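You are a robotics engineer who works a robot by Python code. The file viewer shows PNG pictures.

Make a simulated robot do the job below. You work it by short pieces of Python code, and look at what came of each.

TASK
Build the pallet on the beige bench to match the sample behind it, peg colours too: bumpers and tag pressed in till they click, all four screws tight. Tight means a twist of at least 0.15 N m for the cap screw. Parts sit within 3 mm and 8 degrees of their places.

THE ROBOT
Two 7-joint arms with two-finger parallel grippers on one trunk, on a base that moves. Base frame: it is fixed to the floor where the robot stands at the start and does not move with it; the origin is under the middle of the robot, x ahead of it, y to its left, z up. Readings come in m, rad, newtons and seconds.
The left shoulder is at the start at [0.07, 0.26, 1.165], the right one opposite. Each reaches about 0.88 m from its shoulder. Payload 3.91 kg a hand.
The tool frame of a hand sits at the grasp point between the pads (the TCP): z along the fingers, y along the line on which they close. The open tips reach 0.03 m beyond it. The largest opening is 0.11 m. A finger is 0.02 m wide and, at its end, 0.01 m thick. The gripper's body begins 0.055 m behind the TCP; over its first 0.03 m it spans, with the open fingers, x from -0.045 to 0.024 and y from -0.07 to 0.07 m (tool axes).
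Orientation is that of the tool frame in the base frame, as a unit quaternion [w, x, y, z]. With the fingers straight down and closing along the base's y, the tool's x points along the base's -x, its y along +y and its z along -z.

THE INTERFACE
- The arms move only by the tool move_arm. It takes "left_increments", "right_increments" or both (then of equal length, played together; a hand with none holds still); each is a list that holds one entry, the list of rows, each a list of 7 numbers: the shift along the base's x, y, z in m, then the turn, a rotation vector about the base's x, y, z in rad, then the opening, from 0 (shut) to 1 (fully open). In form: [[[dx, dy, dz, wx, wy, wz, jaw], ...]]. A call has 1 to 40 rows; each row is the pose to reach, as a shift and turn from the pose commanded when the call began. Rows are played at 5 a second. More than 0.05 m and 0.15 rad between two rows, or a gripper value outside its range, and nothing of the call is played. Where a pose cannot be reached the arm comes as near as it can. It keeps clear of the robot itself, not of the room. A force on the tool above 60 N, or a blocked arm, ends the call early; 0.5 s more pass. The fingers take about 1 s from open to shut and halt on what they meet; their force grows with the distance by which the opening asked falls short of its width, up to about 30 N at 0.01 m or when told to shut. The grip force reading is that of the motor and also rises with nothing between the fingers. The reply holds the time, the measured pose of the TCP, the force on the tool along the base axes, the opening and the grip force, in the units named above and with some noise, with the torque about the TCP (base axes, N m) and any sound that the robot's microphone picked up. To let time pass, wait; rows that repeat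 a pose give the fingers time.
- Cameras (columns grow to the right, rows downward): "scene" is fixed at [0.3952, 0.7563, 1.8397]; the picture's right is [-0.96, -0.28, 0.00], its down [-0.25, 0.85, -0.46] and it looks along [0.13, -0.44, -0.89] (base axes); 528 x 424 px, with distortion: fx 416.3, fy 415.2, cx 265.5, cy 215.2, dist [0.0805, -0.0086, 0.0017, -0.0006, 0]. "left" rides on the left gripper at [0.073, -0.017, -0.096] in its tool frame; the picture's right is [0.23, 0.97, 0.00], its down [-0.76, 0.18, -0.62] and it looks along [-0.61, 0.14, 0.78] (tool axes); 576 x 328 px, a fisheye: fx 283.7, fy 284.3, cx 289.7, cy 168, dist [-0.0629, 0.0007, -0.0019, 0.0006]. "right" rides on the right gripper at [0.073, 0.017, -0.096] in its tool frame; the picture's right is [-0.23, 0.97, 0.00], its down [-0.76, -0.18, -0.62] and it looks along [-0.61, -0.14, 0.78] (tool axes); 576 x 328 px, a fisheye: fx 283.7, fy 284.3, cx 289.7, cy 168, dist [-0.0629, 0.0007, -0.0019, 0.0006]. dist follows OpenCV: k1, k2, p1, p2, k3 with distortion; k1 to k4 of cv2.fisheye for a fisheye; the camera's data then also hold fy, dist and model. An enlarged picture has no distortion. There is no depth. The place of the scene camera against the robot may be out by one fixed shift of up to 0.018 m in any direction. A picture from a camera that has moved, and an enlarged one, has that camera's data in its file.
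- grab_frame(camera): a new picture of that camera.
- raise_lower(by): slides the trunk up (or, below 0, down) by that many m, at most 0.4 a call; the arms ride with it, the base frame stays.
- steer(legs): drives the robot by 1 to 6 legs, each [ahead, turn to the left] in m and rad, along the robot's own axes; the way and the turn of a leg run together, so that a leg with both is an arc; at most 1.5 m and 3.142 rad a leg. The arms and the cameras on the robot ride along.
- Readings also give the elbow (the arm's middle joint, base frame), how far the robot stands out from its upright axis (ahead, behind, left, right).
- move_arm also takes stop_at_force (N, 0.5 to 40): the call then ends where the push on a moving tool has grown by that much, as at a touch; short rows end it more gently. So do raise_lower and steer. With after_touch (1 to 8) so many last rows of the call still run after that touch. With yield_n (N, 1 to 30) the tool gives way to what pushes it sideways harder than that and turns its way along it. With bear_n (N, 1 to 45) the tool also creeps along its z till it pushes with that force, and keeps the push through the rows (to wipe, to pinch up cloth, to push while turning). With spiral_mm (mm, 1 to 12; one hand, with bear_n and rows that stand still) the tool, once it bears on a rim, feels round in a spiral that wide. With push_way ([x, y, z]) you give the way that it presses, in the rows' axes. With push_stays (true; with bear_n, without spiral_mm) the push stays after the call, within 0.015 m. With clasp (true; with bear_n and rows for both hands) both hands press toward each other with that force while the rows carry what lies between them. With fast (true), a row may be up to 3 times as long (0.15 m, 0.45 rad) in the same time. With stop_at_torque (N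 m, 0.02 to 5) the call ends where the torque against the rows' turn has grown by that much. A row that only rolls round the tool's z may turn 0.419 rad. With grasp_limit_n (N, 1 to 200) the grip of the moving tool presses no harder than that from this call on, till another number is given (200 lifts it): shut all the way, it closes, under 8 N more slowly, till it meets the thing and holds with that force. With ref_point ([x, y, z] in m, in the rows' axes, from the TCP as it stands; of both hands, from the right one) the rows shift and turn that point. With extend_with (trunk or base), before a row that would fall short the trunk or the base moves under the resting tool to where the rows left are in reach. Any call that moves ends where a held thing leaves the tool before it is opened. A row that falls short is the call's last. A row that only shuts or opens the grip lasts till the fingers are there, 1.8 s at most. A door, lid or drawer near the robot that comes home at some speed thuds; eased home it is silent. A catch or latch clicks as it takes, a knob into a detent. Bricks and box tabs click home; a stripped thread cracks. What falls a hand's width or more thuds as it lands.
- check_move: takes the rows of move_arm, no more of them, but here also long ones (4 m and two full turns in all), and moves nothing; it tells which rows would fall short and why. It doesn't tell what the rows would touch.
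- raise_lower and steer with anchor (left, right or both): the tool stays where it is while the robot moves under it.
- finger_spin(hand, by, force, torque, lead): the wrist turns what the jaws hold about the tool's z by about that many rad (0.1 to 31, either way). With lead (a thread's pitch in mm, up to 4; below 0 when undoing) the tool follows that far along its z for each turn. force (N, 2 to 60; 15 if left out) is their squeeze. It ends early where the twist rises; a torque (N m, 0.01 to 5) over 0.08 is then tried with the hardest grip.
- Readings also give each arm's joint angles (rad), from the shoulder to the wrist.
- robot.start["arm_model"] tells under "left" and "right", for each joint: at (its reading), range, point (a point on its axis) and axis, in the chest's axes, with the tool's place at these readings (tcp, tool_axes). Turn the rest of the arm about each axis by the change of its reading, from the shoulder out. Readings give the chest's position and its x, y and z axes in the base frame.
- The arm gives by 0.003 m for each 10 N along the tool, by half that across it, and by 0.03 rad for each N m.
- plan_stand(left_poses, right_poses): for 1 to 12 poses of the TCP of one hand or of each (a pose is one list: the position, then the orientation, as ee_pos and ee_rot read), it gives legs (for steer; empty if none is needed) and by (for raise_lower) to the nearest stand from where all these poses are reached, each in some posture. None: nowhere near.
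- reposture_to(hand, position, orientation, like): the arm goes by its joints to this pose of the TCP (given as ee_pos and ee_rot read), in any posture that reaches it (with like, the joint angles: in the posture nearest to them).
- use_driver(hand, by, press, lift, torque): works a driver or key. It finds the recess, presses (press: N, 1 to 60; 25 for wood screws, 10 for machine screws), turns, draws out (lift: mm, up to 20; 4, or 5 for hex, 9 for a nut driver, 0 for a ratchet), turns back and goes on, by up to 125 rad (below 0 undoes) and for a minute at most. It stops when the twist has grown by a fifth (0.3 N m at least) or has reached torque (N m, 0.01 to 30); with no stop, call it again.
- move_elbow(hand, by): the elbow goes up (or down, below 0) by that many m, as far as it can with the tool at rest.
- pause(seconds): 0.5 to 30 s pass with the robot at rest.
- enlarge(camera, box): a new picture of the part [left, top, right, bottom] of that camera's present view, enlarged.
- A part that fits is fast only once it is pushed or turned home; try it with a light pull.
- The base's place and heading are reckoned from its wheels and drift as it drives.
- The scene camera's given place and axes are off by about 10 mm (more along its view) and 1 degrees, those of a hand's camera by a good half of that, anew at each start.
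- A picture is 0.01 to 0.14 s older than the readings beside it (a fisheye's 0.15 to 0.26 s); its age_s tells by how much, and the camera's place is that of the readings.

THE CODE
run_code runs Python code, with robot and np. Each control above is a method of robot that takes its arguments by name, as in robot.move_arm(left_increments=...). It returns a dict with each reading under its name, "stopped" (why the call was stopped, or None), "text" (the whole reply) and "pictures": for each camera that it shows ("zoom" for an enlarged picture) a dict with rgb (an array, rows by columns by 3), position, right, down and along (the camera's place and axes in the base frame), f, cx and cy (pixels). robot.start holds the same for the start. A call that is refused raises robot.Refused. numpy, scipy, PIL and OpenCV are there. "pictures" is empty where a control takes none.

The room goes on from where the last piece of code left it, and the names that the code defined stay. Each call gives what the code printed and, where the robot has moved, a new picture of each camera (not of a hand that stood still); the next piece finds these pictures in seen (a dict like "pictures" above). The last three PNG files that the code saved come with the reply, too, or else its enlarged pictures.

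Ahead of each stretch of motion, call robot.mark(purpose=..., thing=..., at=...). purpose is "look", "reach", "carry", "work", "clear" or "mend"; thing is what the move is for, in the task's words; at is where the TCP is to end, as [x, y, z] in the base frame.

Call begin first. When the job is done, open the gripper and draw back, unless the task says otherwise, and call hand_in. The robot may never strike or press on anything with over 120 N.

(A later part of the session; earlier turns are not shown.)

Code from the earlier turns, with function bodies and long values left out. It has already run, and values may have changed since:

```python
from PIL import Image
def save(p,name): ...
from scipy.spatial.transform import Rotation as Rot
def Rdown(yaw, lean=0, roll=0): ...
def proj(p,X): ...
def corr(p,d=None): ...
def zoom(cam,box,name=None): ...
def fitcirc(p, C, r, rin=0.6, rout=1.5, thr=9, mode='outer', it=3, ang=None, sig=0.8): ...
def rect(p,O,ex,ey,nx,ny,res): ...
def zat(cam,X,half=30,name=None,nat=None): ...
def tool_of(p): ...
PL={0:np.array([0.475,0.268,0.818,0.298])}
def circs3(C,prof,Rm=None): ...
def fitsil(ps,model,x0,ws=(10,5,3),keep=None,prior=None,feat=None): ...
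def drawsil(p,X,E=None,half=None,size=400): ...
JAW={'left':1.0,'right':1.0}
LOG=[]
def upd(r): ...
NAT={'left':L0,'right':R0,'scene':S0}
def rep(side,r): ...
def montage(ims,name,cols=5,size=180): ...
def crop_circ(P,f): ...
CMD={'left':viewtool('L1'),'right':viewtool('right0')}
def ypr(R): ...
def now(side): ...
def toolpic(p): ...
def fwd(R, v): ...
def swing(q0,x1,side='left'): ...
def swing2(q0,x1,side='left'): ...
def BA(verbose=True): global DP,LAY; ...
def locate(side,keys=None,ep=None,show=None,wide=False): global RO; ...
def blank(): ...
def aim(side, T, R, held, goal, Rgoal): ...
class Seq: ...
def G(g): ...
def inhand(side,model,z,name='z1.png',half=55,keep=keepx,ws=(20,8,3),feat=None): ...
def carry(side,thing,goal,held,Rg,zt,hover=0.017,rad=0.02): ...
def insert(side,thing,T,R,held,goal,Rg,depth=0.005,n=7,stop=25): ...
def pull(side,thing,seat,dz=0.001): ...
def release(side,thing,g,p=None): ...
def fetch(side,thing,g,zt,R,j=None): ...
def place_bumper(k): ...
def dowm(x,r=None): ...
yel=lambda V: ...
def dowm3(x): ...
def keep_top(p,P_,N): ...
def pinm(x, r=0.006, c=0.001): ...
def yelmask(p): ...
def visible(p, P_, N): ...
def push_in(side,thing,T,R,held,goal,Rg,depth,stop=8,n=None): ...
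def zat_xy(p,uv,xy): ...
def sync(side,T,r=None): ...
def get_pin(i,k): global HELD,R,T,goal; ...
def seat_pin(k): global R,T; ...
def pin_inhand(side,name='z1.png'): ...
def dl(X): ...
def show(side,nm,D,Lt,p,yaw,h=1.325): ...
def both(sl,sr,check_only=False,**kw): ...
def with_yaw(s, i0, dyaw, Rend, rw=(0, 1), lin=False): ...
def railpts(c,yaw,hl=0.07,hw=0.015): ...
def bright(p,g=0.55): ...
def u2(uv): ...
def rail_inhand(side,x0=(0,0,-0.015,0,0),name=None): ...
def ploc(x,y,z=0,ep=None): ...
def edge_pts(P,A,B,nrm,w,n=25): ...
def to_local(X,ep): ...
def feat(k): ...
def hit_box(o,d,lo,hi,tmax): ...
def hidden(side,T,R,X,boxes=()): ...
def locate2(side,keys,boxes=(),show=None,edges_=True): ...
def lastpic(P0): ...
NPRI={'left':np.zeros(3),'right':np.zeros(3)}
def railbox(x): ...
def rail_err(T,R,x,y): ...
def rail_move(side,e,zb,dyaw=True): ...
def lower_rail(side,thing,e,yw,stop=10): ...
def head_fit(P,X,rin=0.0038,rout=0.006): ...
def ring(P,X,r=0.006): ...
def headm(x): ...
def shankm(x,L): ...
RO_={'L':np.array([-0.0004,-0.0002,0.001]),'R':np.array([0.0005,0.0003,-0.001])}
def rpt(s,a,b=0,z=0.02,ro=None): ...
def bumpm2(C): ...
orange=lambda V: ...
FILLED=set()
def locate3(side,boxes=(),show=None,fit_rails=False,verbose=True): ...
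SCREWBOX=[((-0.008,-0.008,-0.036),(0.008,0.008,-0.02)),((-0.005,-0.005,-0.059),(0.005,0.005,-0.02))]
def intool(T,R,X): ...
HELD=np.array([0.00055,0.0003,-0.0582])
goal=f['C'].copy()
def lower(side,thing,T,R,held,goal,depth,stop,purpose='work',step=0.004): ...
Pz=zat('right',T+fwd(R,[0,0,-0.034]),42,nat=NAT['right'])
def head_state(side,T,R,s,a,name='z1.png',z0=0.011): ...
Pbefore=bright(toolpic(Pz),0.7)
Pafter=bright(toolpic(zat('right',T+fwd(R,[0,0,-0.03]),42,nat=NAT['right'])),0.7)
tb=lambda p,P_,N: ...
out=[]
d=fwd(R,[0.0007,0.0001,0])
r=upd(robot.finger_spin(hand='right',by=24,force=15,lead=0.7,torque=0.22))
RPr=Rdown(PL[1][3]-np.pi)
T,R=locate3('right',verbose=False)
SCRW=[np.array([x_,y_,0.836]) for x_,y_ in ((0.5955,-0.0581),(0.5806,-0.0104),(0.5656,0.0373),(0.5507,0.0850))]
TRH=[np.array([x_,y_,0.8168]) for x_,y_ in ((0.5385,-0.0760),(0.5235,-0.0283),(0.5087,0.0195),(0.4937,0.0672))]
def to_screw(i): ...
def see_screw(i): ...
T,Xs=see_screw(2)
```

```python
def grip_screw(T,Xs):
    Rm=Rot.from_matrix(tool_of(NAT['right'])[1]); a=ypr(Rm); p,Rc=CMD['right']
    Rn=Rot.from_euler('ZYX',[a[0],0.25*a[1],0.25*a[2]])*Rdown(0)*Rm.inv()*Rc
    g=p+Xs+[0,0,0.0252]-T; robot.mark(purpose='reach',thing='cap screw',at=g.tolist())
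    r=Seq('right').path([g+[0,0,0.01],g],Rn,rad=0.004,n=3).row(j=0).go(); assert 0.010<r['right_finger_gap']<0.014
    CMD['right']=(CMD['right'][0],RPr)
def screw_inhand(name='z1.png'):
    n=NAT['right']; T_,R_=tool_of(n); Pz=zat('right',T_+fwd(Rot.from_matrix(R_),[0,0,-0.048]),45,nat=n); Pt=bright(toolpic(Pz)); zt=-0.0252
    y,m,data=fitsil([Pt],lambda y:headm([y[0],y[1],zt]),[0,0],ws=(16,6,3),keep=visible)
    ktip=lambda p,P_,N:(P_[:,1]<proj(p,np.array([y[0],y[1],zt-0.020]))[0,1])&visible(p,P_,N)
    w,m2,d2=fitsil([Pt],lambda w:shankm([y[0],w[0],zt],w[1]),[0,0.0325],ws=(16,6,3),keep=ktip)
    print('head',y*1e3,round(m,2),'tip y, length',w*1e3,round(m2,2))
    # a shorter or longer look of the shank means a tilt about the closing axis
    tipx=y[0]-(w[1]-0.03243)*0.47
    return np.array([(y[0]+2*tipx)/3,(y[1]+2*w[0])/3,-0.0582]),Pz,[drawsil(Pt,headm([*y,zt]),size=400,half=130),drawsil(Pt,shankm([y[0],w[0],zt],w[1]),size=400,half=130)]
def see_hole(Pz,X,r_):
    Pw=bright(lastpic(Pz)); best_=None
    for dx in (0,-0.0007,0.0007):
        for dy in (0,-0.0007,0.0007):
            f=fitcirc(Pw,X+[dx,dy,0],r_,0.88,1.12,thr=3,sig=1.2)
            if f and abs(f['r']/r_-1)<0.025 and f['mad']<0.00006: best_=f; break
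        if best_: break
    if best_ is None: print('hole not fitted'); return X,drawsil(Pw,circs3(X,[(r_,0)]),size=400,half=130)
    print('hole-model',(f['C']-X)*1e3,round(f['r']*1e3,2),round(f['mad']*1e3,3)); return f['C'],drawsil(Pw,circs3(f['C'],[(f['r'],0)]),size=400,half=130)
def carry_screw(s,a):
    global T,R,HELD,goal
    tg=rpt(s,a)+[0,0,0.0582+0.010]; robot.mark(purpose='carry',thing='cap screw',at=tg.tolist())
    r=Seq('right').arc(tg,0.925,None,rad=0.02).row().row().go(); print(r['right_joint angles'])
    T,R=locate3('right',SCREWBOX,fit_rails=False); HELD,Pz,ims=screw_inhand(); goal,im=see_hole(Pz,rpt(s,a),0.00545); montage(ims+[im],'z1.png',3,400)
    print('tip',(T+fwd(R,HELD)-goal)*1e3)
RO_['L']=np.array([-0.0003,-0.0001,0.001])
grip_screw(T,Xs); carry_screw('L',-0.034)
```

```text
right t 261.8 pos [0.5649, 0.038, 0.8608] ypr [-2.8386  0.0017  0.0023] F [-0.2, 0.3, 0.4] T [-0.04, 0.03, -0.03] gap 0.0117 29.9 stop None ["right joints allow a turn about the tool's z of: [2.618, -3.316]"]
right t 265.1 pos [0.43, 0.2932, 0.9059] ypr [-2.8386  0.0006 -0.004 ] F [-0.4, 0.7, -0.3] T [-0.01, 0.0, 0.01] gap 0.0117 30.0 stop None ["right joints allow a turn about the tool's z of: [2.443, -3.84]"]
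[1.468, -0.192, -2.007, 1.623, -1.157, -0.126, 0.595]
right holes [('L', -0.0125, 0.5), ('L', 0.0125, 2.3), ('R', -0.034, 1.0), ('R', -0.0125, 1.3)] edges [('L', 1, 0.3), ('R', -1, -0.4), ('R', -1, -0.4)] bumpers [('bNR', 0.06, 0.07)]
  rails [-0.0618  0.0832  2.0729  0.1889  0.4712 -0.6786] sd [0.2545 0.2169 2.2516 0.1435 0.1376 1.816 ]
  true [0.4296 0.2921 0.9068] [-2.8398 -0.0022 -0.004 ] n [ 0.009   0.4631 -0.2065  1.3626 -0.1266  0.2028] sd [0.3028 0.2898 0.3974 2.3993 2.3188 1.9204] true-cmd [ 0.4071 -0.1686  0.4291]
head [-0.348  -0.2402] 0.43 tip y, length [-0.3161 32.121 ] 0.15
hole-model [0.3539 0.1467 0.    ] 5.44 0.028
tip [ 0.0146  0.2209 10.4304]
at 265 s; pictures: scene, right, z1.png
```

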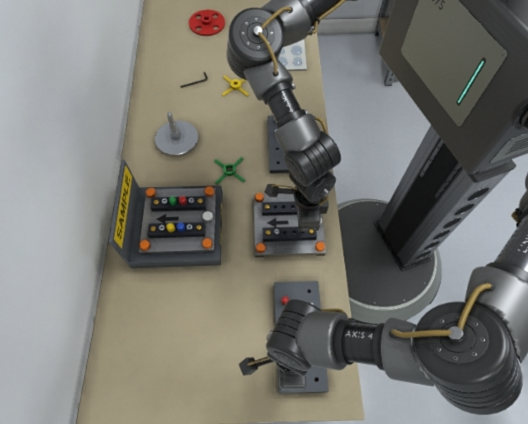

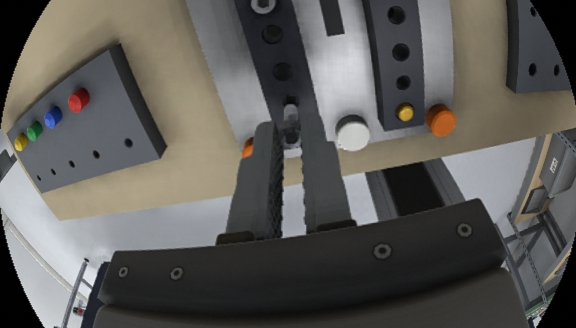

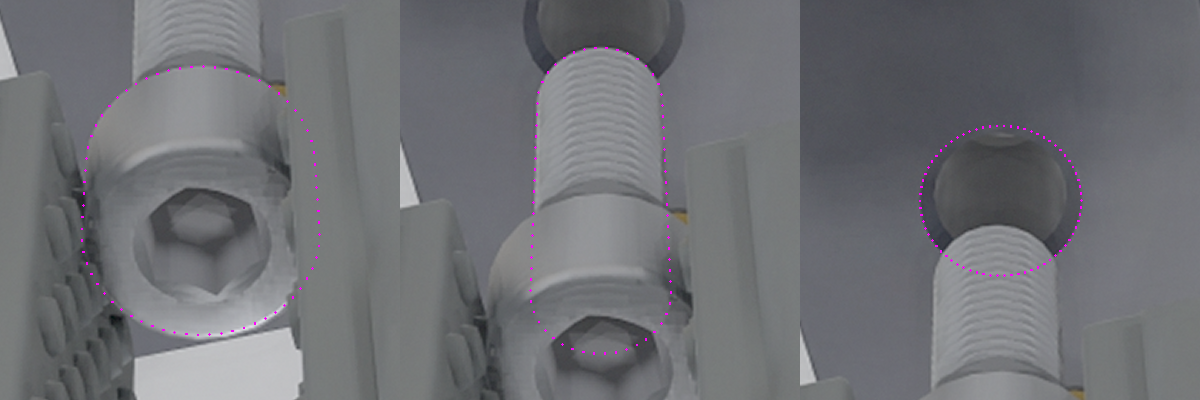

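```python
def drive_screw(s,a,idx):
    global T,R
    r=lower('right','cap screw',T,R,HELD,goal,0.026,5,step=0.003)
    T,R=locate3('right',SCREWBOX,verbose=False); e=T+fwd(R,HELD)-goal; print('tip',e*1e3,'tips above rail',(T[2]-0.03-goal[2])*1e3)
    CMD['right']=(T.copy(),CMD['right'][1])
    if not(-0.0225<e[2]<-0.0195): return False
    robot.mark(purpose='work',thing='cap screw',at=(T-[0,0,0.003]).tolist())
    r=upd(robot.finger_spin(hand='right',by=31,force=15,lead=0.7,torque=0.22)); rep('right',r); print(r['right_joint angles']); JAW['right']=r['right_finger_gap']/0.11
    FILLED.add((s,idx)); T,R=locate3('right'); CMD['right']=(T.copy(),Rdown(ypr(R)[0])); head_state('right',T,R,s,a,z0=0.008); return True
print(drive_screw('L',-0.034,1))
```

```text
right t 268.3 pos [0.4283, 0.2928, 0.8758] ypr [-2.8386  0.0006 -0.004 ] F [-0.1, -0.1, 0.3] T [-0.03, -0.01, 0.03] gap 0.0117 30.1 stop stopped in row 13 (right hand): the force on the tool changed by as much as was asked; the commanded pose now lies on the row's line, as far along as the tool got ["right joints allow a turn about the tool's z of: [2.618, -3.665]", "stopped in row 13 (right hand): the force on the tool changed by as much as was asked; the commanded pose now lies on the row's line, as far along as the tool got"]
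  true [0.4288 0.292  0.8759] [-2.8397 -0.0007 -0.0047] n [ 0.5964 -0.0692  0.0799  0.9775 -0.2294 -0.5277] sd [0.2536 0.2344 0.2611 2.0691 2.2564 1.7369] true-cmd [-0.3748 -0.0963  5.9508]
tip [ -0.7082   0.1406 -20.4777] tips above rail 7.720398871526646
right t 330.5 pos [0.4299, 0.2924, 0.8739] ypr [2.4646 0.0089 0.0011] F [-0.1, -0.3, 0.5] T [0.01, -0.01, 0.01] gap 0.0198 0.0 stop None ['fingers rolled: 17.628', 'strokes: 8']
[1.171, -0.134, -1.705, 1.468, -1.457, -0.387, 1.368]
right holes [('L', 0.0125, 1.1)] edges [('L', 1, 0.2), ('L', 1, 0.2), ('R', 1, -0.1), ('R', 1, 0.4)] bumpers [('bFL', 0.03, 0.07)]
  rails [-0.1967  0.4832  1.4245  0.3029  0.3637 -1.3391] sd [0.1786 0.2288 1.9315 0.15   0.2652 1.8985]
  true [0.4294 0.2919 0.8738] [ 2.4604  0.0068 -0.003 ] n [-0.6504  0.2972  0.7379  1.6483 -1.2311 -5.5473] sd [0.2383 0.3198 0.565  3.2273 2.7168 2.2792] true-cmd [ 0.5304 -0.053  -2.1796]
head free [-34.3639  37.087 ] 11.08 res 0.29 | on axis: top above rail 9.95 side [-0.27 -0.21] | tips above rail 5.54 axis off [ 0.59 -0.09]
True
at 331 s; pictures: scene, right, z1.png
```

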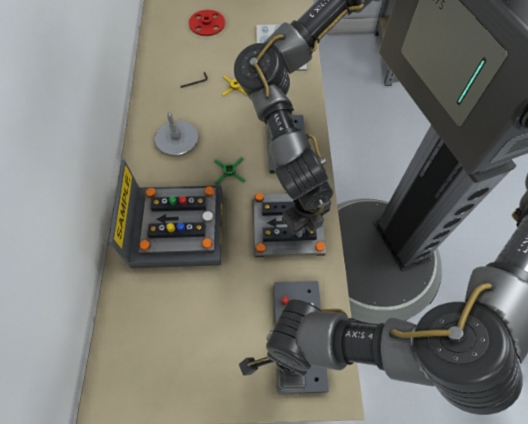

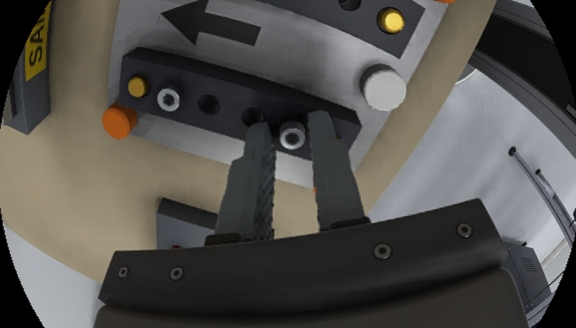

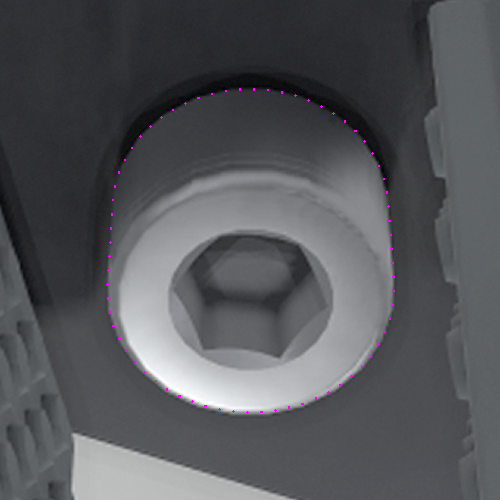

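```python
print(LOG[-1]['text'][-700:]); print(LOG[-1]['stopped'])
```

```text
0.07, -1.082]
left_elbow: [0.1864, 0.6143, 1.2957]
right_ee_pos: [0.4299, 0.2924, 0.8739]
right_ee_rot: [0.002, 0.943, -0.332, 0.004]
right_contact_force: [-0.1, -0.3, 0.5]
right_mean force: [-0.02, -0.15, 0.33]
right_torque: [0.01, -0.01, 0.01]
right_finger_gap: 0.0198
right_finger_force: 0.0
right_joint angles: [1.171, -0.134, -1.705, 1.468, -1.457, -0.387, 1.368]
right_elbow: [0.5841, 0.1202, 1.1729]
trunk travel left (down, up): [-0.831, 0.109]
robot x, y, heading: [0.15, 0.0135, 0.655]
stands out: [0.656, 0.284, 0.534, 0.324]
chest position: [0.1487, 0.0162, 1.3207]
chest axes: [[0.7938, 0.6082, -0.0002], [-0.6082, 0.7938, -0.0002], [0.0, 0.0003, 1.0]]
fingers rolled: 17.628
strokes: 8
None
at 331 s; pictures: none, as the robot has not moved
```

```python
def spin(s,a,by,lead=0.7):
    global T,R
    robot.mark(purpose='work',thing='cap screw',at=(CMD['right'][0]-[0,0,0.001]).tolist())
    r=upd(robot.finger_spin(hand='right',by=by,force=15,lead=lead,torque=0.22)); rep('right',r); print(r['right_joint angles']); JAW['right']=r['right_finger_gap']/0.11
    T,R=locate3('right'); CMD['right']=(T.copy(),Rdown(ypr(R)[0])); head_state('right',T,R,s,a,z0=0.008); return 'torque asked' in r['text']
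print(spin('L',-0.034,14))
```

```text
right t 371.8 pos [0.4285, 0.2939, 0.8746] ypr [2.1383 0.0109 0.0032] F [-0.5, -0.5, 0.8] T [-0.01, -0.03, -0.02] gap 0.0208 0.0 stop the twist at the wrist rose to the torque asked for ['fingers rolled: 6.877', 'strokes: 5', 'stopped: the twist at the wrist rose to the torque asked for']
[1.201, -0.145, -1.749, 1.471, -1.421, -0.351, 1.712]
right holes [('L', 0.0125, 2.3)] edges [('L', 1, 0.3), ('R', 1, 0.0), ('R', 1, 0.1), ('R', 1, 0.0)] bumpers [('bFL', 0.06, 0.09)]
  rails [-0.168   0.4531  0.6825  0.3029  0.1615 -1.1594] sd [0.2021 0.2693 1.9629 0.15   0.4086 1.8047]
  true [0.4288 0.2925 0.8737] [ 2.1352  0.0099 -0.0045] n [-1.2789  0.8557 -1.116   2.2959 -3.1029 -1.6219] sd [0.302  0.5621 0.8598 3.8717 4.373  2.0861] true-cmd [-0.544   0.5825 -0.0911]
head free [-34.4391  38.0576] 7.34 res 0.48 | on axis: top above rail 7.66 side [-0.13 -0.04] | tips above rail 5.45 axis off [-0.04 -0.07]
True
at 372 s; pictures: scene, right, z1.png
```

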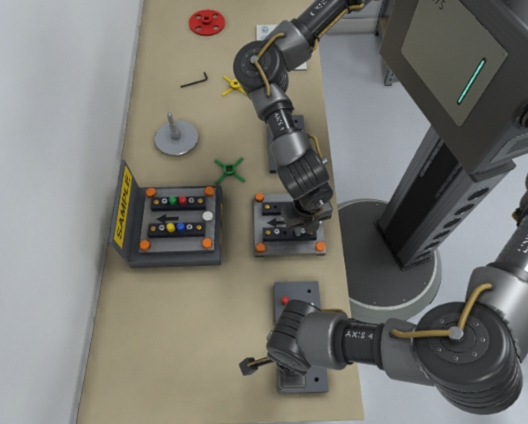

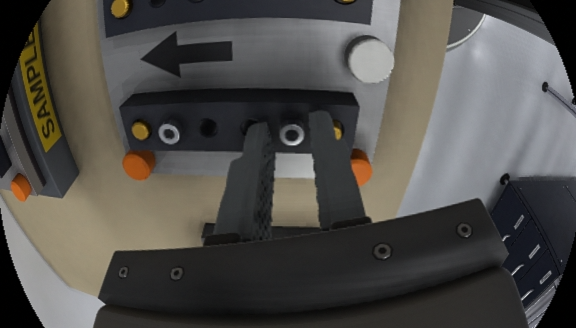

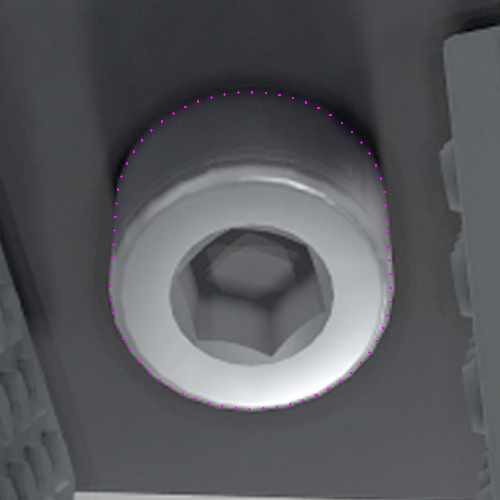

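```python
head_state('right',T,R,'L',0.034,name='z2.png',z0=0.008)
Pz=zoom('right',[120,95,340,165]); save(bright(Pz,0.6),'z1.png')
Pz=zat('left',ploc(0,0.038,0.025),25); save(bright(Pz,0.6),'z3.png')
```

```text
head free [33.8885 38.0717] 7.68 res 0.4 | on axis: top above rail 7.96 side [ 0.05 -0.02] | tips above rail 5.45 axis off [-17.68 -65.74]
at 372 s; pictures: z2.png, z1.png, z3.png
```

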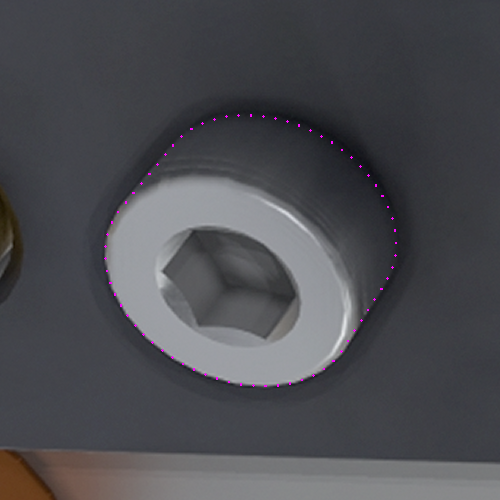

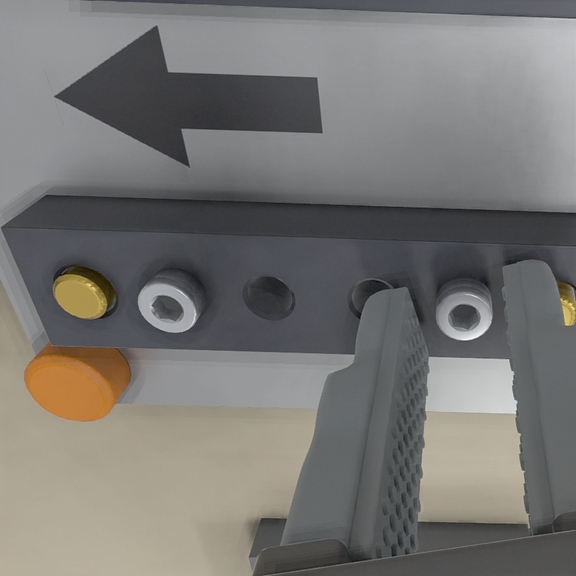

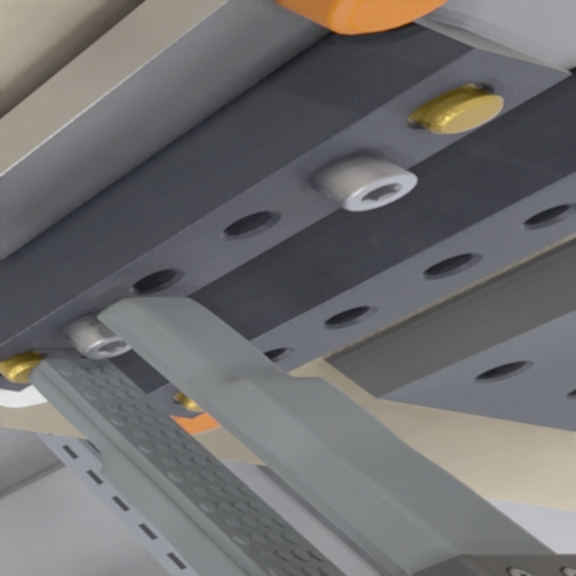

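```python
to_screw(1); T,Xs=see_screw(1); print((Xs-T)*1e3)
assert np.linalg.norm((Xs-T)[:2])<0.004
grip_screw(T,Xs); carry_screw('R',0.034)
```

```text
right t 375.0 pos [0.582, -0.0091, 0.8768] ypr [-2.8406  0.0085 -0.0028] F [0.0, -0.1, 0.3] T [0.03, 0.01, 0.0] gap 0.0276 0.0 stop None ["right joints allow a turn about the tool's z of: [2.793, -3.142]"]
[1.381, 0.733, -2.15, 2.231, -1.058, -0.541, 0.178] [0.7344, -0.1571, 1.2481]
right now [ 0.582  -0.0118  0.8777] [-2.8358  0.0096 -0.0017] minus cmd [ 1.3961 -1.3704  0.7315] [ 4.4941 -8.6958  4.8011]
tray holes [1, 3] shift [ 0.2128 -0.9171  0.2187] ring-model [ 0.0034 -0.0524  0.    ] 6.09 0.046
[ -1.1799   0.4009 -41.5128]
right t 376.7 pos [0.5795, -0.0089, 0.8598] ypr [-2.8406  0.0003 -0.002 ] F [0.3, 0.6, 0.1] T [-0.03, -0.02, -0.01] gap 0.0113 30.0 stop None ["right joints allow a turn about the tool's z of: [2.793, -3.142]"]
right t 380.0 pos [0.5172, 0.241, 0.907] ypr [-2.8406  0.0003 -0.002 ] F [0.3, 0.6, -0.8] T [-0.01, 0.02, -0.03] gap 0.0113 29.3 stop None ["right joints allow a turn about the tool's z of: [2.618, -3.665]"]
[1.468, 0.072, -1.984, 1.742, -1.169, -0.171, 0.436]
right holes [('L', -0.0125, 1.5), ('L', 0.0125, 1.3)] edges [('L', 1, 0.2), ('L', 1, 0.2), ('L', 1, 0.3), ('R', 1, 0.3), ('R', 1, 0.1)] bumpers [('bFL', 0.02, 0.12), ('bFR', 0.07, 0.08)]
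  rails [ 0.0001  0.8107 -0.1931  0.303   0.423  -0.7712] sd [0.1747 0.1822 2.0339 0.15   0.1394 1.6115]
  true [0.5174 0.2402 0.9069] [-2.8385  0.0001 -0.0016] n [-1.4532  0.0403  0.7725  0.0329 -0.4208  0.5007] sd [0.1974 0.2234 0.297  2.2493 2.121  1.0694] true-cmd [ 0.3471 -0.4688  0.511 ]
head [-0.1057 -0.5252] 0.77 tip y, length [-0.4367 32.7475] 0.19
hole-model [-0.0566 -0.0893  0.    ] 5.46 0.017
tip [ 0.4399  0.2188 10.5118]
at 380 s; pictures: scene, right, z1.png
```

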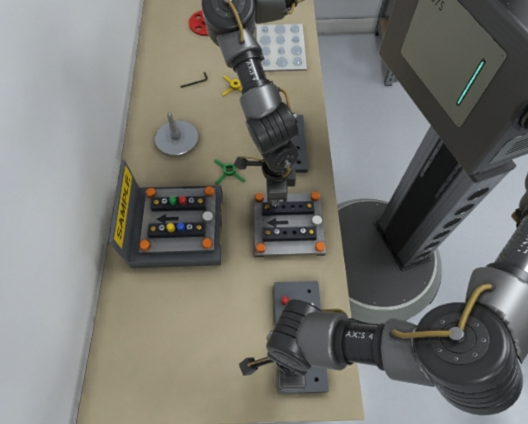

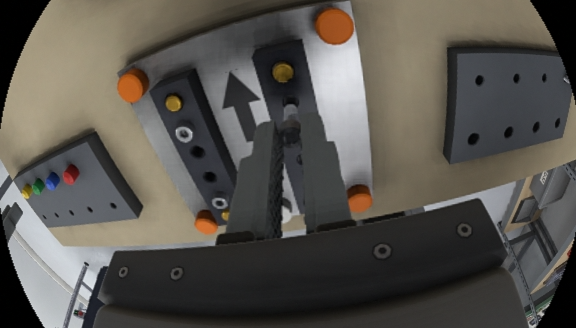

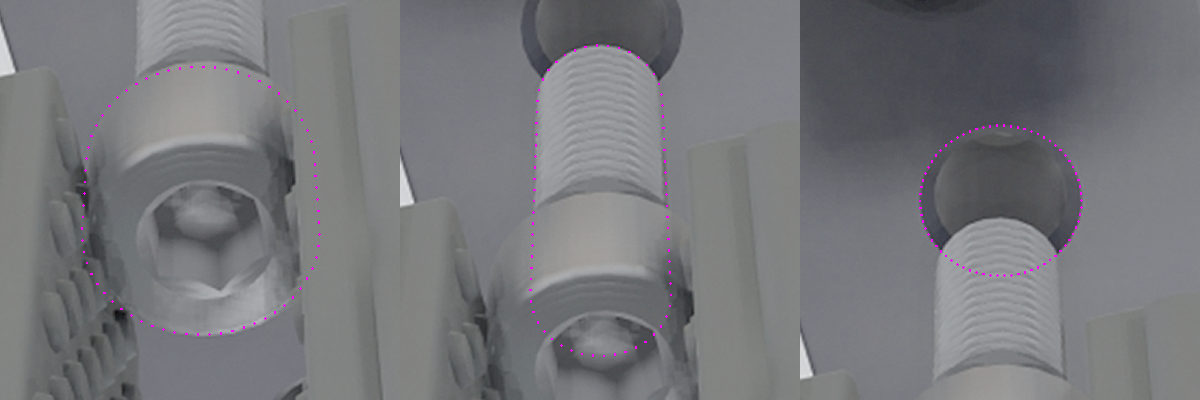

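```python
def drive_screw(s,a,idx):
    global T,R
    r=lower('right','cap screw',T,R,HELD,goal,0.026,5,step=0.003)
    T,R=locate3('right',SCREWBOX,verbose=False); e=T+fwd(R,HELD)-goal; print('tip',e*1e3,'tips above rail',(T[2]-0.03-goal[2])*1e3)
    CMD['right']=(T.copy(),CMD['right'][1])
    if not(-0.0225<e[2]<-0.0195): return False
    FILLED.add((s,idx))
    if spin(s,a,31,0.8): return True
    if LOG[-1]['stopped']: return False
    return spin(s,a,14,0.8)
print(drive_screw('R',0.034,4))
```

```text
right t 383.1 pos [0.5165, 0.2399, 0.8773] ypr [-2.8406  0.      0.    ] F [-0.4, 0.1, 0.2] T [-0.05, 0.01, 0.02] gap 0.0113 30.4 stop stopped in row 13 (right hand): the force on the tool changed by as much as was asked; the commanded pose now lies on the row's line, as far along as the tool got ["right joints allow a turn about the tool's z of: [2.618, -3.491]", "stopped in row 13 (right hand): the force on the tool changed by as much as was asked; the commanded pose now lies on the row's line, as far along as the tool got"]
  true [0.5164 0.2397 0.8759] [-2.8387  0.0001 -0.0004] n [-0.6181  0.5963  0.0435 -0.0691 -0.7972  0.4935] sd [0.1319 0.155  0.2525 2.1138 2.0518 1.0436] true-cmd [-0.1823 -0.7781  6.0019]
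tip [ -0.5092  -0.375  -20.5097] tips above rail 7.690060816712974
right t 448.2 pos [0.5178, 0.241, 0.8741] ypr [1.1621 0.0061 0.0016] F [0.3, 0.0, -0.5] T [-0.02, -0.01, 0.01] gap 0.0199 0.1 stop None ['fingers rolled: 21.118', 'strokes: 8']
[1.18, 0.124, -1.644, 1.609, -1.463, -0.387, 2.539]
right holes [('L', -0.0125, 2.5), ('L', 0.0125, 1.9), ('R', -0.034, 0.7), ('R', -0.0125, 0.7), ('R', 0.0125, 0.1)] edges [('L', 1, 0.2), ('L', 1, 0.3), ('L', 1, 0.4), ('R', 1, 0.5), ('R', 1, 0.5), ('R', 1, 0.5)] bumpers [('bFR', -0.02, 0.08), ('bNL', 0.04, 0.14)]
  rails [ 0.192   0.8276  0.6331  0.2245 -0.2163 -3.5519] sd [0.1466 0.1804 1.7797 0.131  0.1436 1.6619]
  true [0.5173 0.2402 0.8741] [1.163  0.002  0.0014] n [-1.6244  0.6325 -0.3914  1.1875  0.252  -0.2989] sd [0.1892 0.1483 0.1589 2.2909 1.6335 1.029 ] true-cmd [ 0.8142  0.5014 -1.8221]
head free [ 33.2876 -38.5304] 10.22 res 0.27 | on axis: top above rail 7.90 side [ 0.18 -0.13] | tips above rail 5.87 axis off [0.45 0.32]
right t 502.1 pos [0.5186, 0.242, 0.8765] ypr [2.8748 0.0025 0.0037] F [-0.3, 0.3, 0.9] T [-0.03, 0.02, -0.01] gap 0.0189 0.1 stop None ['fingers rolled: 13.998', 'strokes: 6']
[1.216, 0.117, -1.707, 1.618, -1.414, -0.36, 0.846]
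right holes [] edges [('L', 1, -0.4)] bumpers [('bFL', 0.02, 0.09), ('bNR', 0.05, 0.08)]
  rails [-0.3002  0.0645  2.0683  0.3031  0.5536 -1.076 ] sd [0.15   0.2089 2.3007 0.15   0.15   2.    ]
  true [0.5178 0.2399 0.875 ] [2.8731 0.0022 0.0026] n [ 0.1052 -0.1059 -0.5091  0.1643 -0.0889 -1.4497] sd [0.2582 0.3578 0.1904 2.2674 2.4169 2.1056] true-cmd [ 0.5438 -0.3095  0.9057]
head free [ 34.2642 -38.5371] 8.98 res 0.26 | on axis: top above rail 7.83 side [-0.36 -0.69] | tips above rail 6.77 axis off [ 1.   -0.68]
False
at 502 s; pictures: scene, right, z1.png
```

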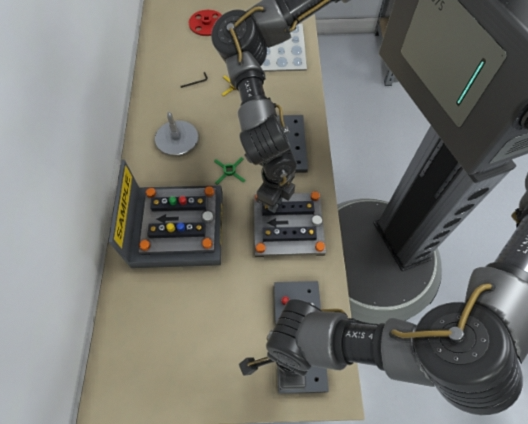

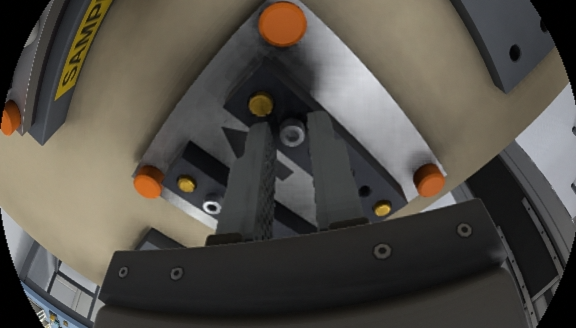

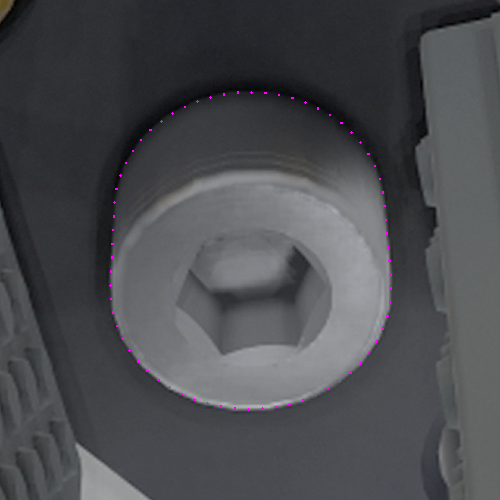

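```python
Xh=ploc(0.0339,-0.0382,0.02); print(intool(T,R,Xh)*1e3)
tg=np.array([Xh[0],Xh[1],Xh[2]+0.03+0.0043])
robot.mark(purpose='mend',thing='cap screw',at=tg.tolist())
r=Seq('right').row(tg).row().row().go()
T,R=locate3('right',verbose=False); head_state('right',T,R,'R',0.034,z0=0.008)
```

```text
[  0.9578   0.1431 -36.7722]
right t 502.8 pos [0.5169, 0.2405, 0.8731] ypr [2.8748 0.0045 0.0034] F [-0.2, 0.5, -0.2] T [0.02, -0.03, -0.01] gap 0.0189 0.0 stop None ["right joints allow a turn about the tool's z of: [2.094, -4.189]"]
  true [0.5174 0.2408 0.8728] [2.877  0.0022 0.0056] n [ 0.6569  0.9999  0.4977 -1.5704 -0.2272  0.0682] sd [0.2454 0.3027 0.189  2.1144 2.4302 1.8666] true-cmd [0.4845 0.944  0.3049]
head free [ 34.7125 -38.1063] 8.94 res 0.28 | on axis: top above rail 7.77 side [-0.07 -0.14] | tips above rail 4.60 axis off [0.34 0.02]
at 503 s; pictures: scene, z1.png
```

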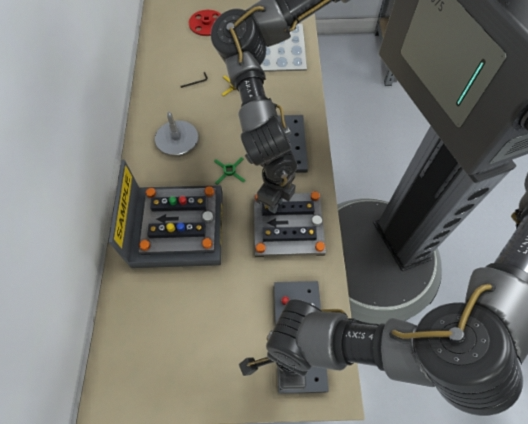

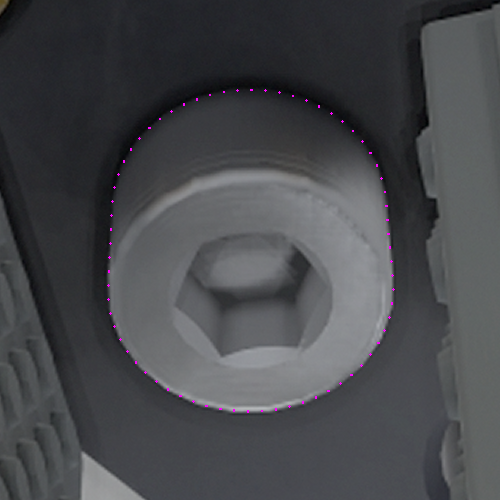

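```python
def spin(s,a,by,lead=0.7,force=15):
    global T,R
    robot.mark(purpose='work',thing='cap screw',at=(CMD['right'][0]-[0,0,0.001]).tolist())
    r=upd(robot.finger_spin(hand='right',by=by,force=force,lead=lead,torque=0.22)); rep('right',r); print(r['right_joint angles']); JAW['right']=r['right_finger_gap']/0.11
    T,R=locate3('right'); CMD['right']=(T.copy(),Rdown(ypr(R)[0])); head_state('right',T,R,s,a,z0=0.008); return 'torque asked' in r['text']
print(spin('R',0.034,4,0.5,30))
```

```text
right t 514.7 pos [0.5169, 0.2408, 0.8734] ypr [ 2.1633  0.0018 -0.0009] F [0.9, -0.8, 0.2] T [-0.01, -0.02, 0.05] gap 0.0206 0.0 stop the twist at the wrist rose to the torque asked for ['fingers rolled: 0.489', 'strokes: 2', 'stopped: the twist at the wrist rose to the torque asked for']
[1.176, 0.12, -1.646, 1.607, -1.463, -0.396, 1.541]
right holes [('R', -0.034, 0.4), ('R', -0.0125, 0.2)] edges [('R', 1, 0.5)] bumpers [('bFR', 0.04, 0.08), ('bNR', 0.06, 0.11)]
  rails [-0.3    -0.1     1.      0.265   0.1499  0.6173] sd [0.15   0.15   2.     0.1085 0.121  2.4274]
  true [0.5168 0.2405 0.8734] [ 2.1629 -0.001   0.0001] n [ 1.0154  0.8685 -0.6623  0.6081  0.4102 -1.9529] sd [0.1424 0.1503 0.2025 2.3778 2.1005 1.0692] true-cmd [-0.0639  0.6363  0.8419]
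head free [ 34.0582 -38.1803] 8.43 res 0.3 | on axis: top above rail 7.34 side [-0.27 -0.11] | tips above rail 5.14 axis off [-0.03 -0.29]
True
at 515 s; pictures: scene, right, z1.png
```

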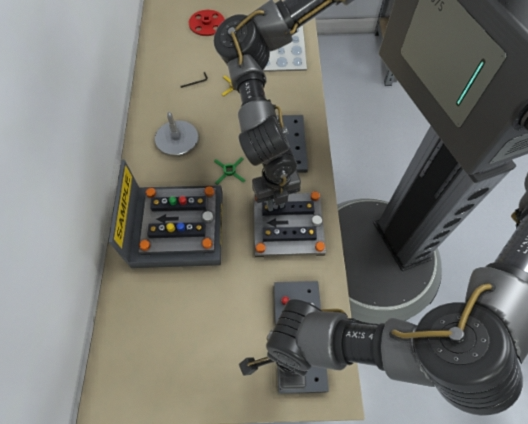

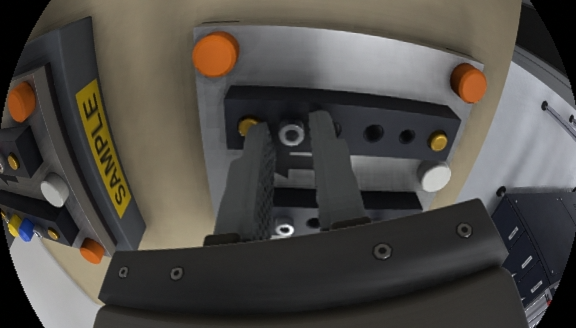

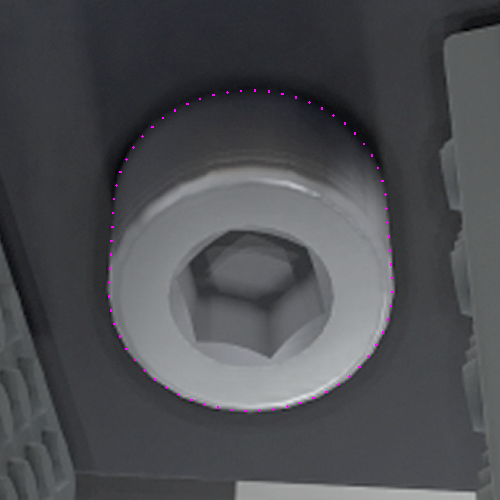

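```python
def hexpic(s,a):
    X=rpt(s,a)+[0,0,0.008]; P=lastpic(zat('right',X,22,nat=NAT['right']))
    c,sn=np.cos(PL[1][3]),np.sin(PL[1][3]); ex=np.array([sn,-c,0]); ey=np.array([-c,-sn,0])
    return np.clip(255*(rect(P,X-0.008*ex-0.008*ey,ex,ey,400,400,4e-5)/255)**0.7,0,255).astype(np.uint8)
h0=hexpic('R',0.034)
robot.mark(purpose='work',thing='cap screw',at=CMD['right'][0].tolist())
s=Seq('right').row(j=0); R0_=s.R
for a in (0.04,0.08,0.12,0.16): s.row(R=Rot.from_euler('z',-a)*R0_)
r=s.row().row().go(); print(r['text'][r['text'].find('right_contact'):][:300])
T,R=locate3('right',verbose=False); h1=hexpic('R',0.034); Image.fromarray(np.hstack([h0,h1])).save('z1.png')
```

```text
right t 516.7 pos [0.517, 0.2405, 0.8734] ypr [ 2.01    0.0044 -0.0005] F [0.3, 0.4, 0.3] T [-0.03, 0.04, 0.21] gap 0.0111 30.2 stop None ["right joints allow a turn about the tool's z of: [1.222, -5.061]"]
right_contact_force: [0.3, 0.4, 0.3]
right_mean force: [0.69, -0.07, 1.34]
right_torque: [-0.03, 0.04, 0.21]
right_finger_gap: 0.0111
right_finger_force: 30.2
right_joint angles: [1.248, 0.112, -1.754, 1.632, -1.374, -0.333, 1.733]
right_elbow: [0.655, 0.06, 1.1884]
right joints allow a turn about t
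  true [0.5168 0.2402 0.8734] [ 2.0136  0.0017 -0.0003] n [-0.2621 -0.4306 -0.2789  1.4817  1.0224  4.538 ] sd [0.1569 0.164  0.198  2.7179 2.2289 1.0793] true-cmd [-0.0011 -0.2958  0.0279]
at 517 s; pictures: scene, right, z1.png
```

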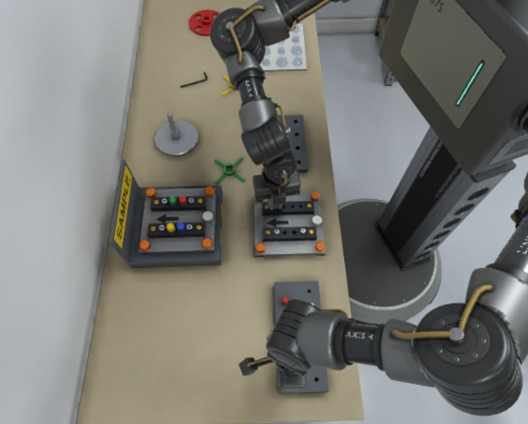

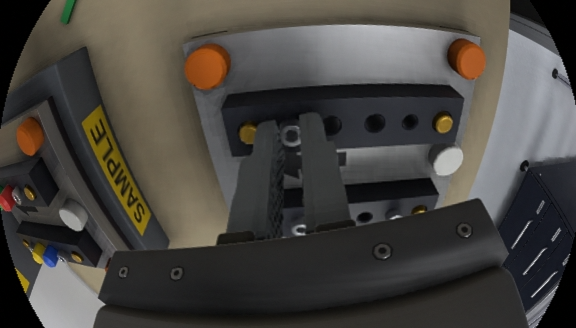

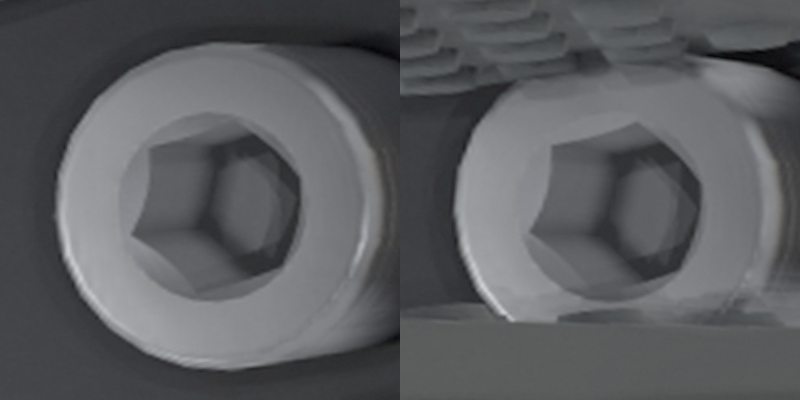

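```python
release('right','cap screw',0.021)
RO_['R']=np.array([0.00025,0.0001,0.0]); RO_['L']=np.array([-0.0001,0.0004,0.0005])
CMD['right']=(T.copy(),Rdown(ypr(R)[0]-0.006))
to_screw(0); T,Xs=see_screw(0); print((Xs-T)*1e3)
assert np.linalg.norm((Xs-T)[:2])<0.004
grip_screw(T,Xs); carry_screw('R',-0.034)
```

```text
right t 517.5 pos [0.5169, 0.2407, 0.8734] ypr [ 2.0083  0.0044 -0.0005] F [-0.4, -0.9, -0.1] T [-0.02, -0.02, 0.0] gap 0.0209 0.0 stop None ["right joints allow a turn about the tool's z of: [1.222, -5.061]"]
right t 521.0 pos [0.5949, -0.0572, 0.8767] ypr [-2.8465  0.0023 -0.0017] F [0.7, 0.0, -0.7] T [0.02, 0.0, 0.01] gap 0.0281 0.0 stop None ["right joints allow a turn about the tool's z of: [2.967, -2.967]"]
[1.363, 0.915, -2.135, 2.26, -1.042, -0.545, 0.021] [0.726, -0.2271, 1.2501]
right now [ 0.5958 -0.0585  0.8764] [-2.8459  0.0007 -0.0021] minus cmd [ 0.3095 -0.446  -0.6134] [ 2.1601 -0.0339 -5.2832]
tray holes [0, 2, 3] shift [-0.1383  0.7477 -0.2483] ring-model [-0.0825 -0.1974  0.    ] 6.06 0.036
[ -0.5303   0.9963 -40.6349]
right t 522.7 pos [0.5949, -0.0565, 0.8622] ypr [-2.8465  0.0023 -0.0017] F [1.0, -0.1, 0.3] T [-0.02, -0.02, -0.04] gap 0.0109 29.8 stop None ["right joints allow a turn about the tool's z of: [2.967, -2.967]"]
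right t 526.2 pos [0.452, 0.2211, 0.9073] ypr [-2.8465  0.0023 -0.0017] F [-0.2, 0.3, 0.4] T [0.01, -0.03, 0.02] gap 0.0109 30.0 stop None ["right joints allow a turn about the tool's z of: [2.269, -3.84]"]
[1.438, -0.016, -1.983, 1.892, -1.218, -0.255, 0.679]
right holes [('L', -0.0125, 1.5), ('L', 0.0125, 1.0), ('R', -0.0125, 0.2), ('R', 0.0125, 0.6)] edges [('L', 1, 0.2), ('L', 1, 0.2), ('L', 1, 0.3), ('R', 1, 0.3)] bumpers [('bNL', 0.03, 0.07)]
  rails [ 0.132   0.8395 -0.4219  0.1883  0.0017  0.4372] sd [0.141  0.2017 1.91   0.1541 0.1763 1.855 ]
  true [0.4523 0.2208 0.9061] [-2.8476  0.0014 -0.0033] n [ 0.1301  0.9415 -0.5732  1.7676 -0.6479 -1.6663] sd [0.2428 0.2638 0.4106 2.792  2.0915 1.43  ] true-cmd [ 0.1155  0.6461 -0.2749]
head [-0.6051  0.0877] 0.39 tip y, length [ 0.214  31.9456] 0.25
hole-model [ 0.034  -0.1016  0.    ] 5.46 0.02
tip [0.5894 0.9208 9.7255]
at 526 s; pictures: scene, right, z1.png
```

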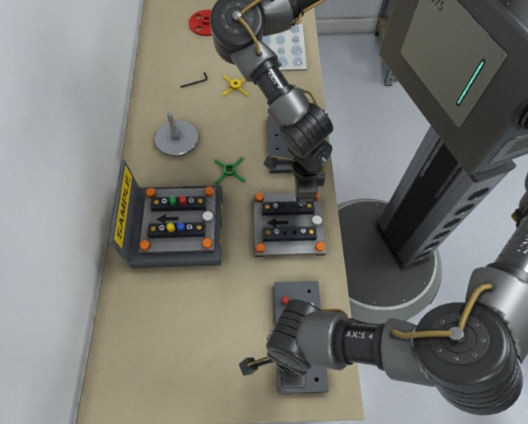

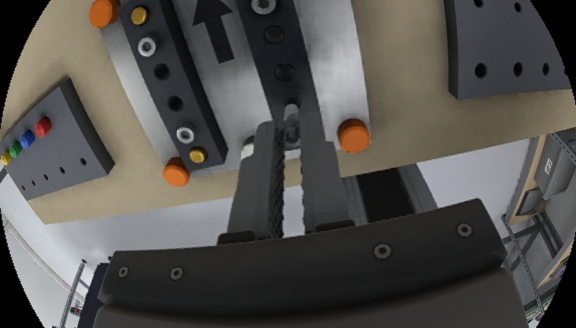

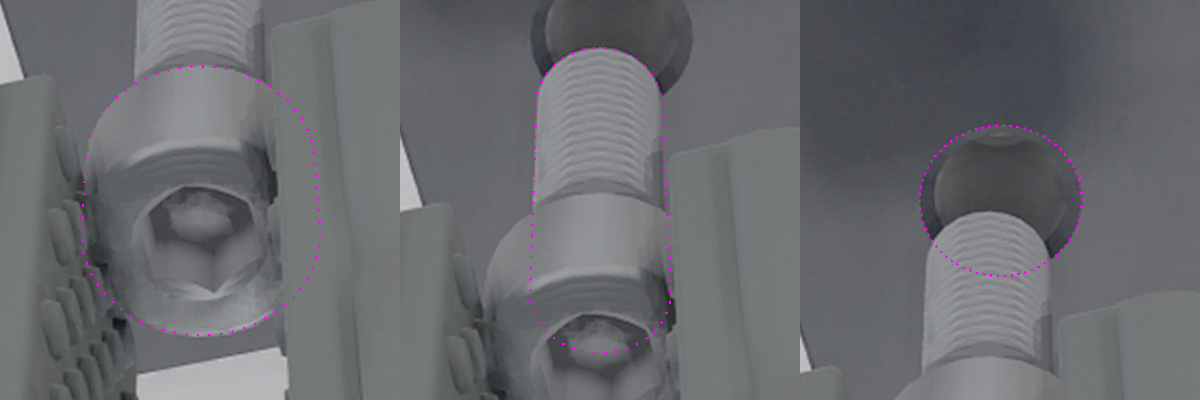

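```python
r=lower('right','cap screw',T,R,HELD,goal,0.026,5,step=0.003)
T,R=locate3('right',SCREWBOX,verbose=False); e=T+fwd(R,HELD)-goal; print('tip',e*1e3,'tips above rail',(T[2]-0.03-goal[2])*1e3)
CMD['right']=(T.copy(),CMD['right'][1])
if -0.0225<e[2]<-0.0195:
    FILLED.add(('R',1)); print(spin('R',-0.034,28,1.0,20))
```

```text
right t 529.1 pos [0.4511, 0.2207, 0.8779] ypr [-2.8465  0.0023 -0.0017] F [1.7, -0.7, 1.4] T [0.02, -0.03, -0.03] gap 0.0109 29.6 stop stopped in row 12 (right hand): the force on the tool changed by as much as was asked; the commanded pose now lies on the row's line, as far along as the tool got ["right joints allow a turn about the tool's z of: [2.443, -3.84]", "stopped in row 12 (right hand): the force on the tool changed by as much as was asked; the commanded pose now lies on the row's line, as far along as the tool got"]
  true [0.4519 0.2197 0.8776] [-2.8471  0.0024 -0.002 ] n [ 0.0597  0.1297  0.2562  2.1446 -0.4311 -1.0522] sd [0.2178 0.2041 0.3374 2.7069 1.9071 1.3962] true-cmd [0.2786 0.5349 6.8743]
tip [  0.2379  -0.1661 -18.8503] tips above rail 9.348708178789856
at 529 s; pictures: scene, right, 1089_zoom.png, 1090_zoom.png, 1091_zoom.png
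```

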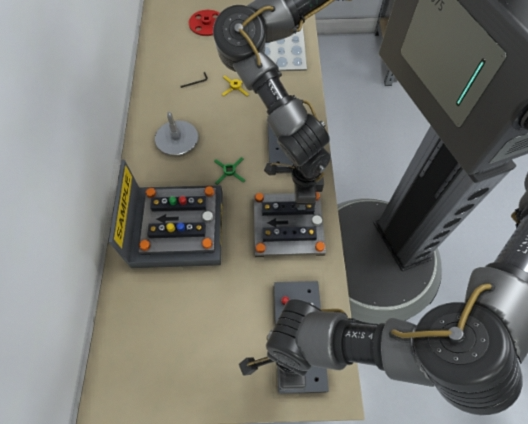

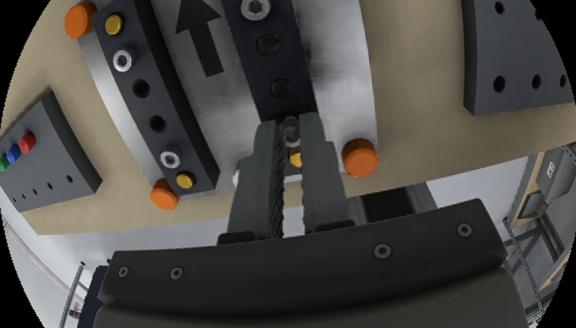

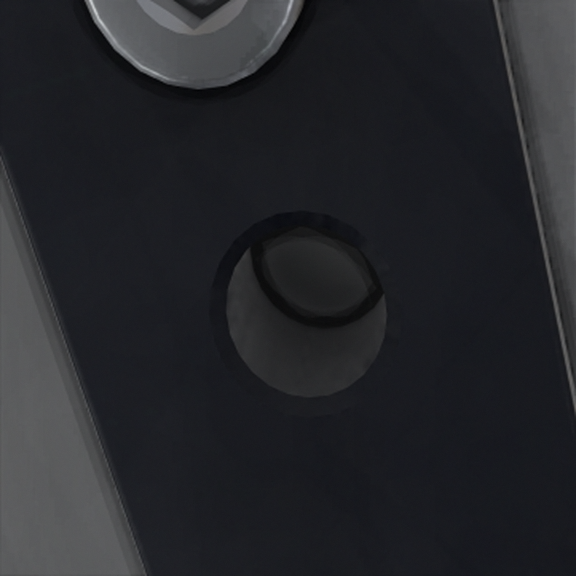

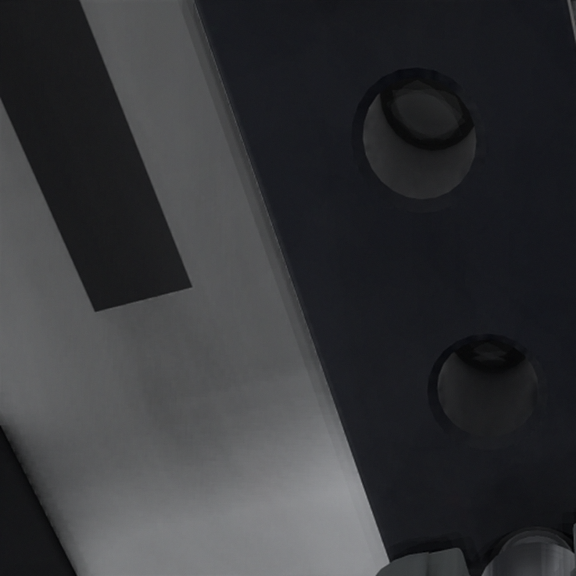

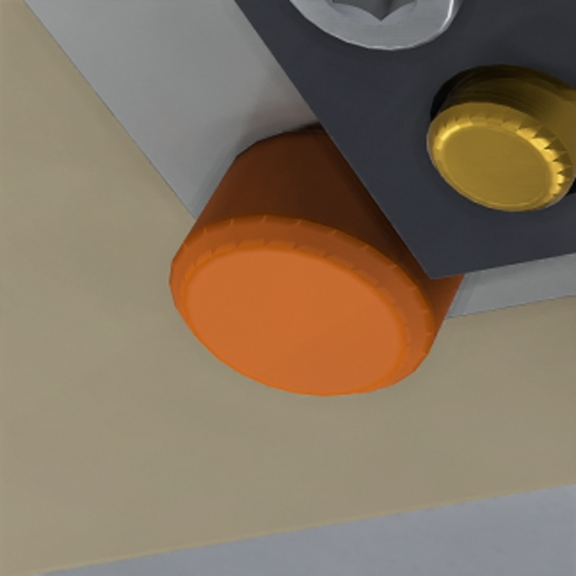

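```python
Pn=bright(toolpic(zat('right',T+fwd(R,[0,0,-0.034]),42,nat=NAT['right'])),0.7); out=[]
for P_,Tt,Rt in ((Pbefore,np.array([0.4955,0.3138,0.8762])+[-0.0007,-0.001,-0.0007],R),(Pn,T,R)):
    y,m,_=fitsil([P_],lambda y:headm(y),[0,0,-0.0252],ws=(16,6,3),keep=tb); print(y*1e3,m,(Tt[2]+y[2]-goal[2])*1e3)
    out.append(drawsil(P_,headm([0,0,-0.0252]),size=600,half=190))
Image.fromarray(np.hstack(out)).save('z1.png')
```

```text
[ -0.6032   0.1528 -23.2629] 0.24029254953597956 14.02644515993401
[ -1.0233   0.1287 -24.6606] 0.24738910261481806 14.68813941842817
at 529 s; pictures: z1.png
```

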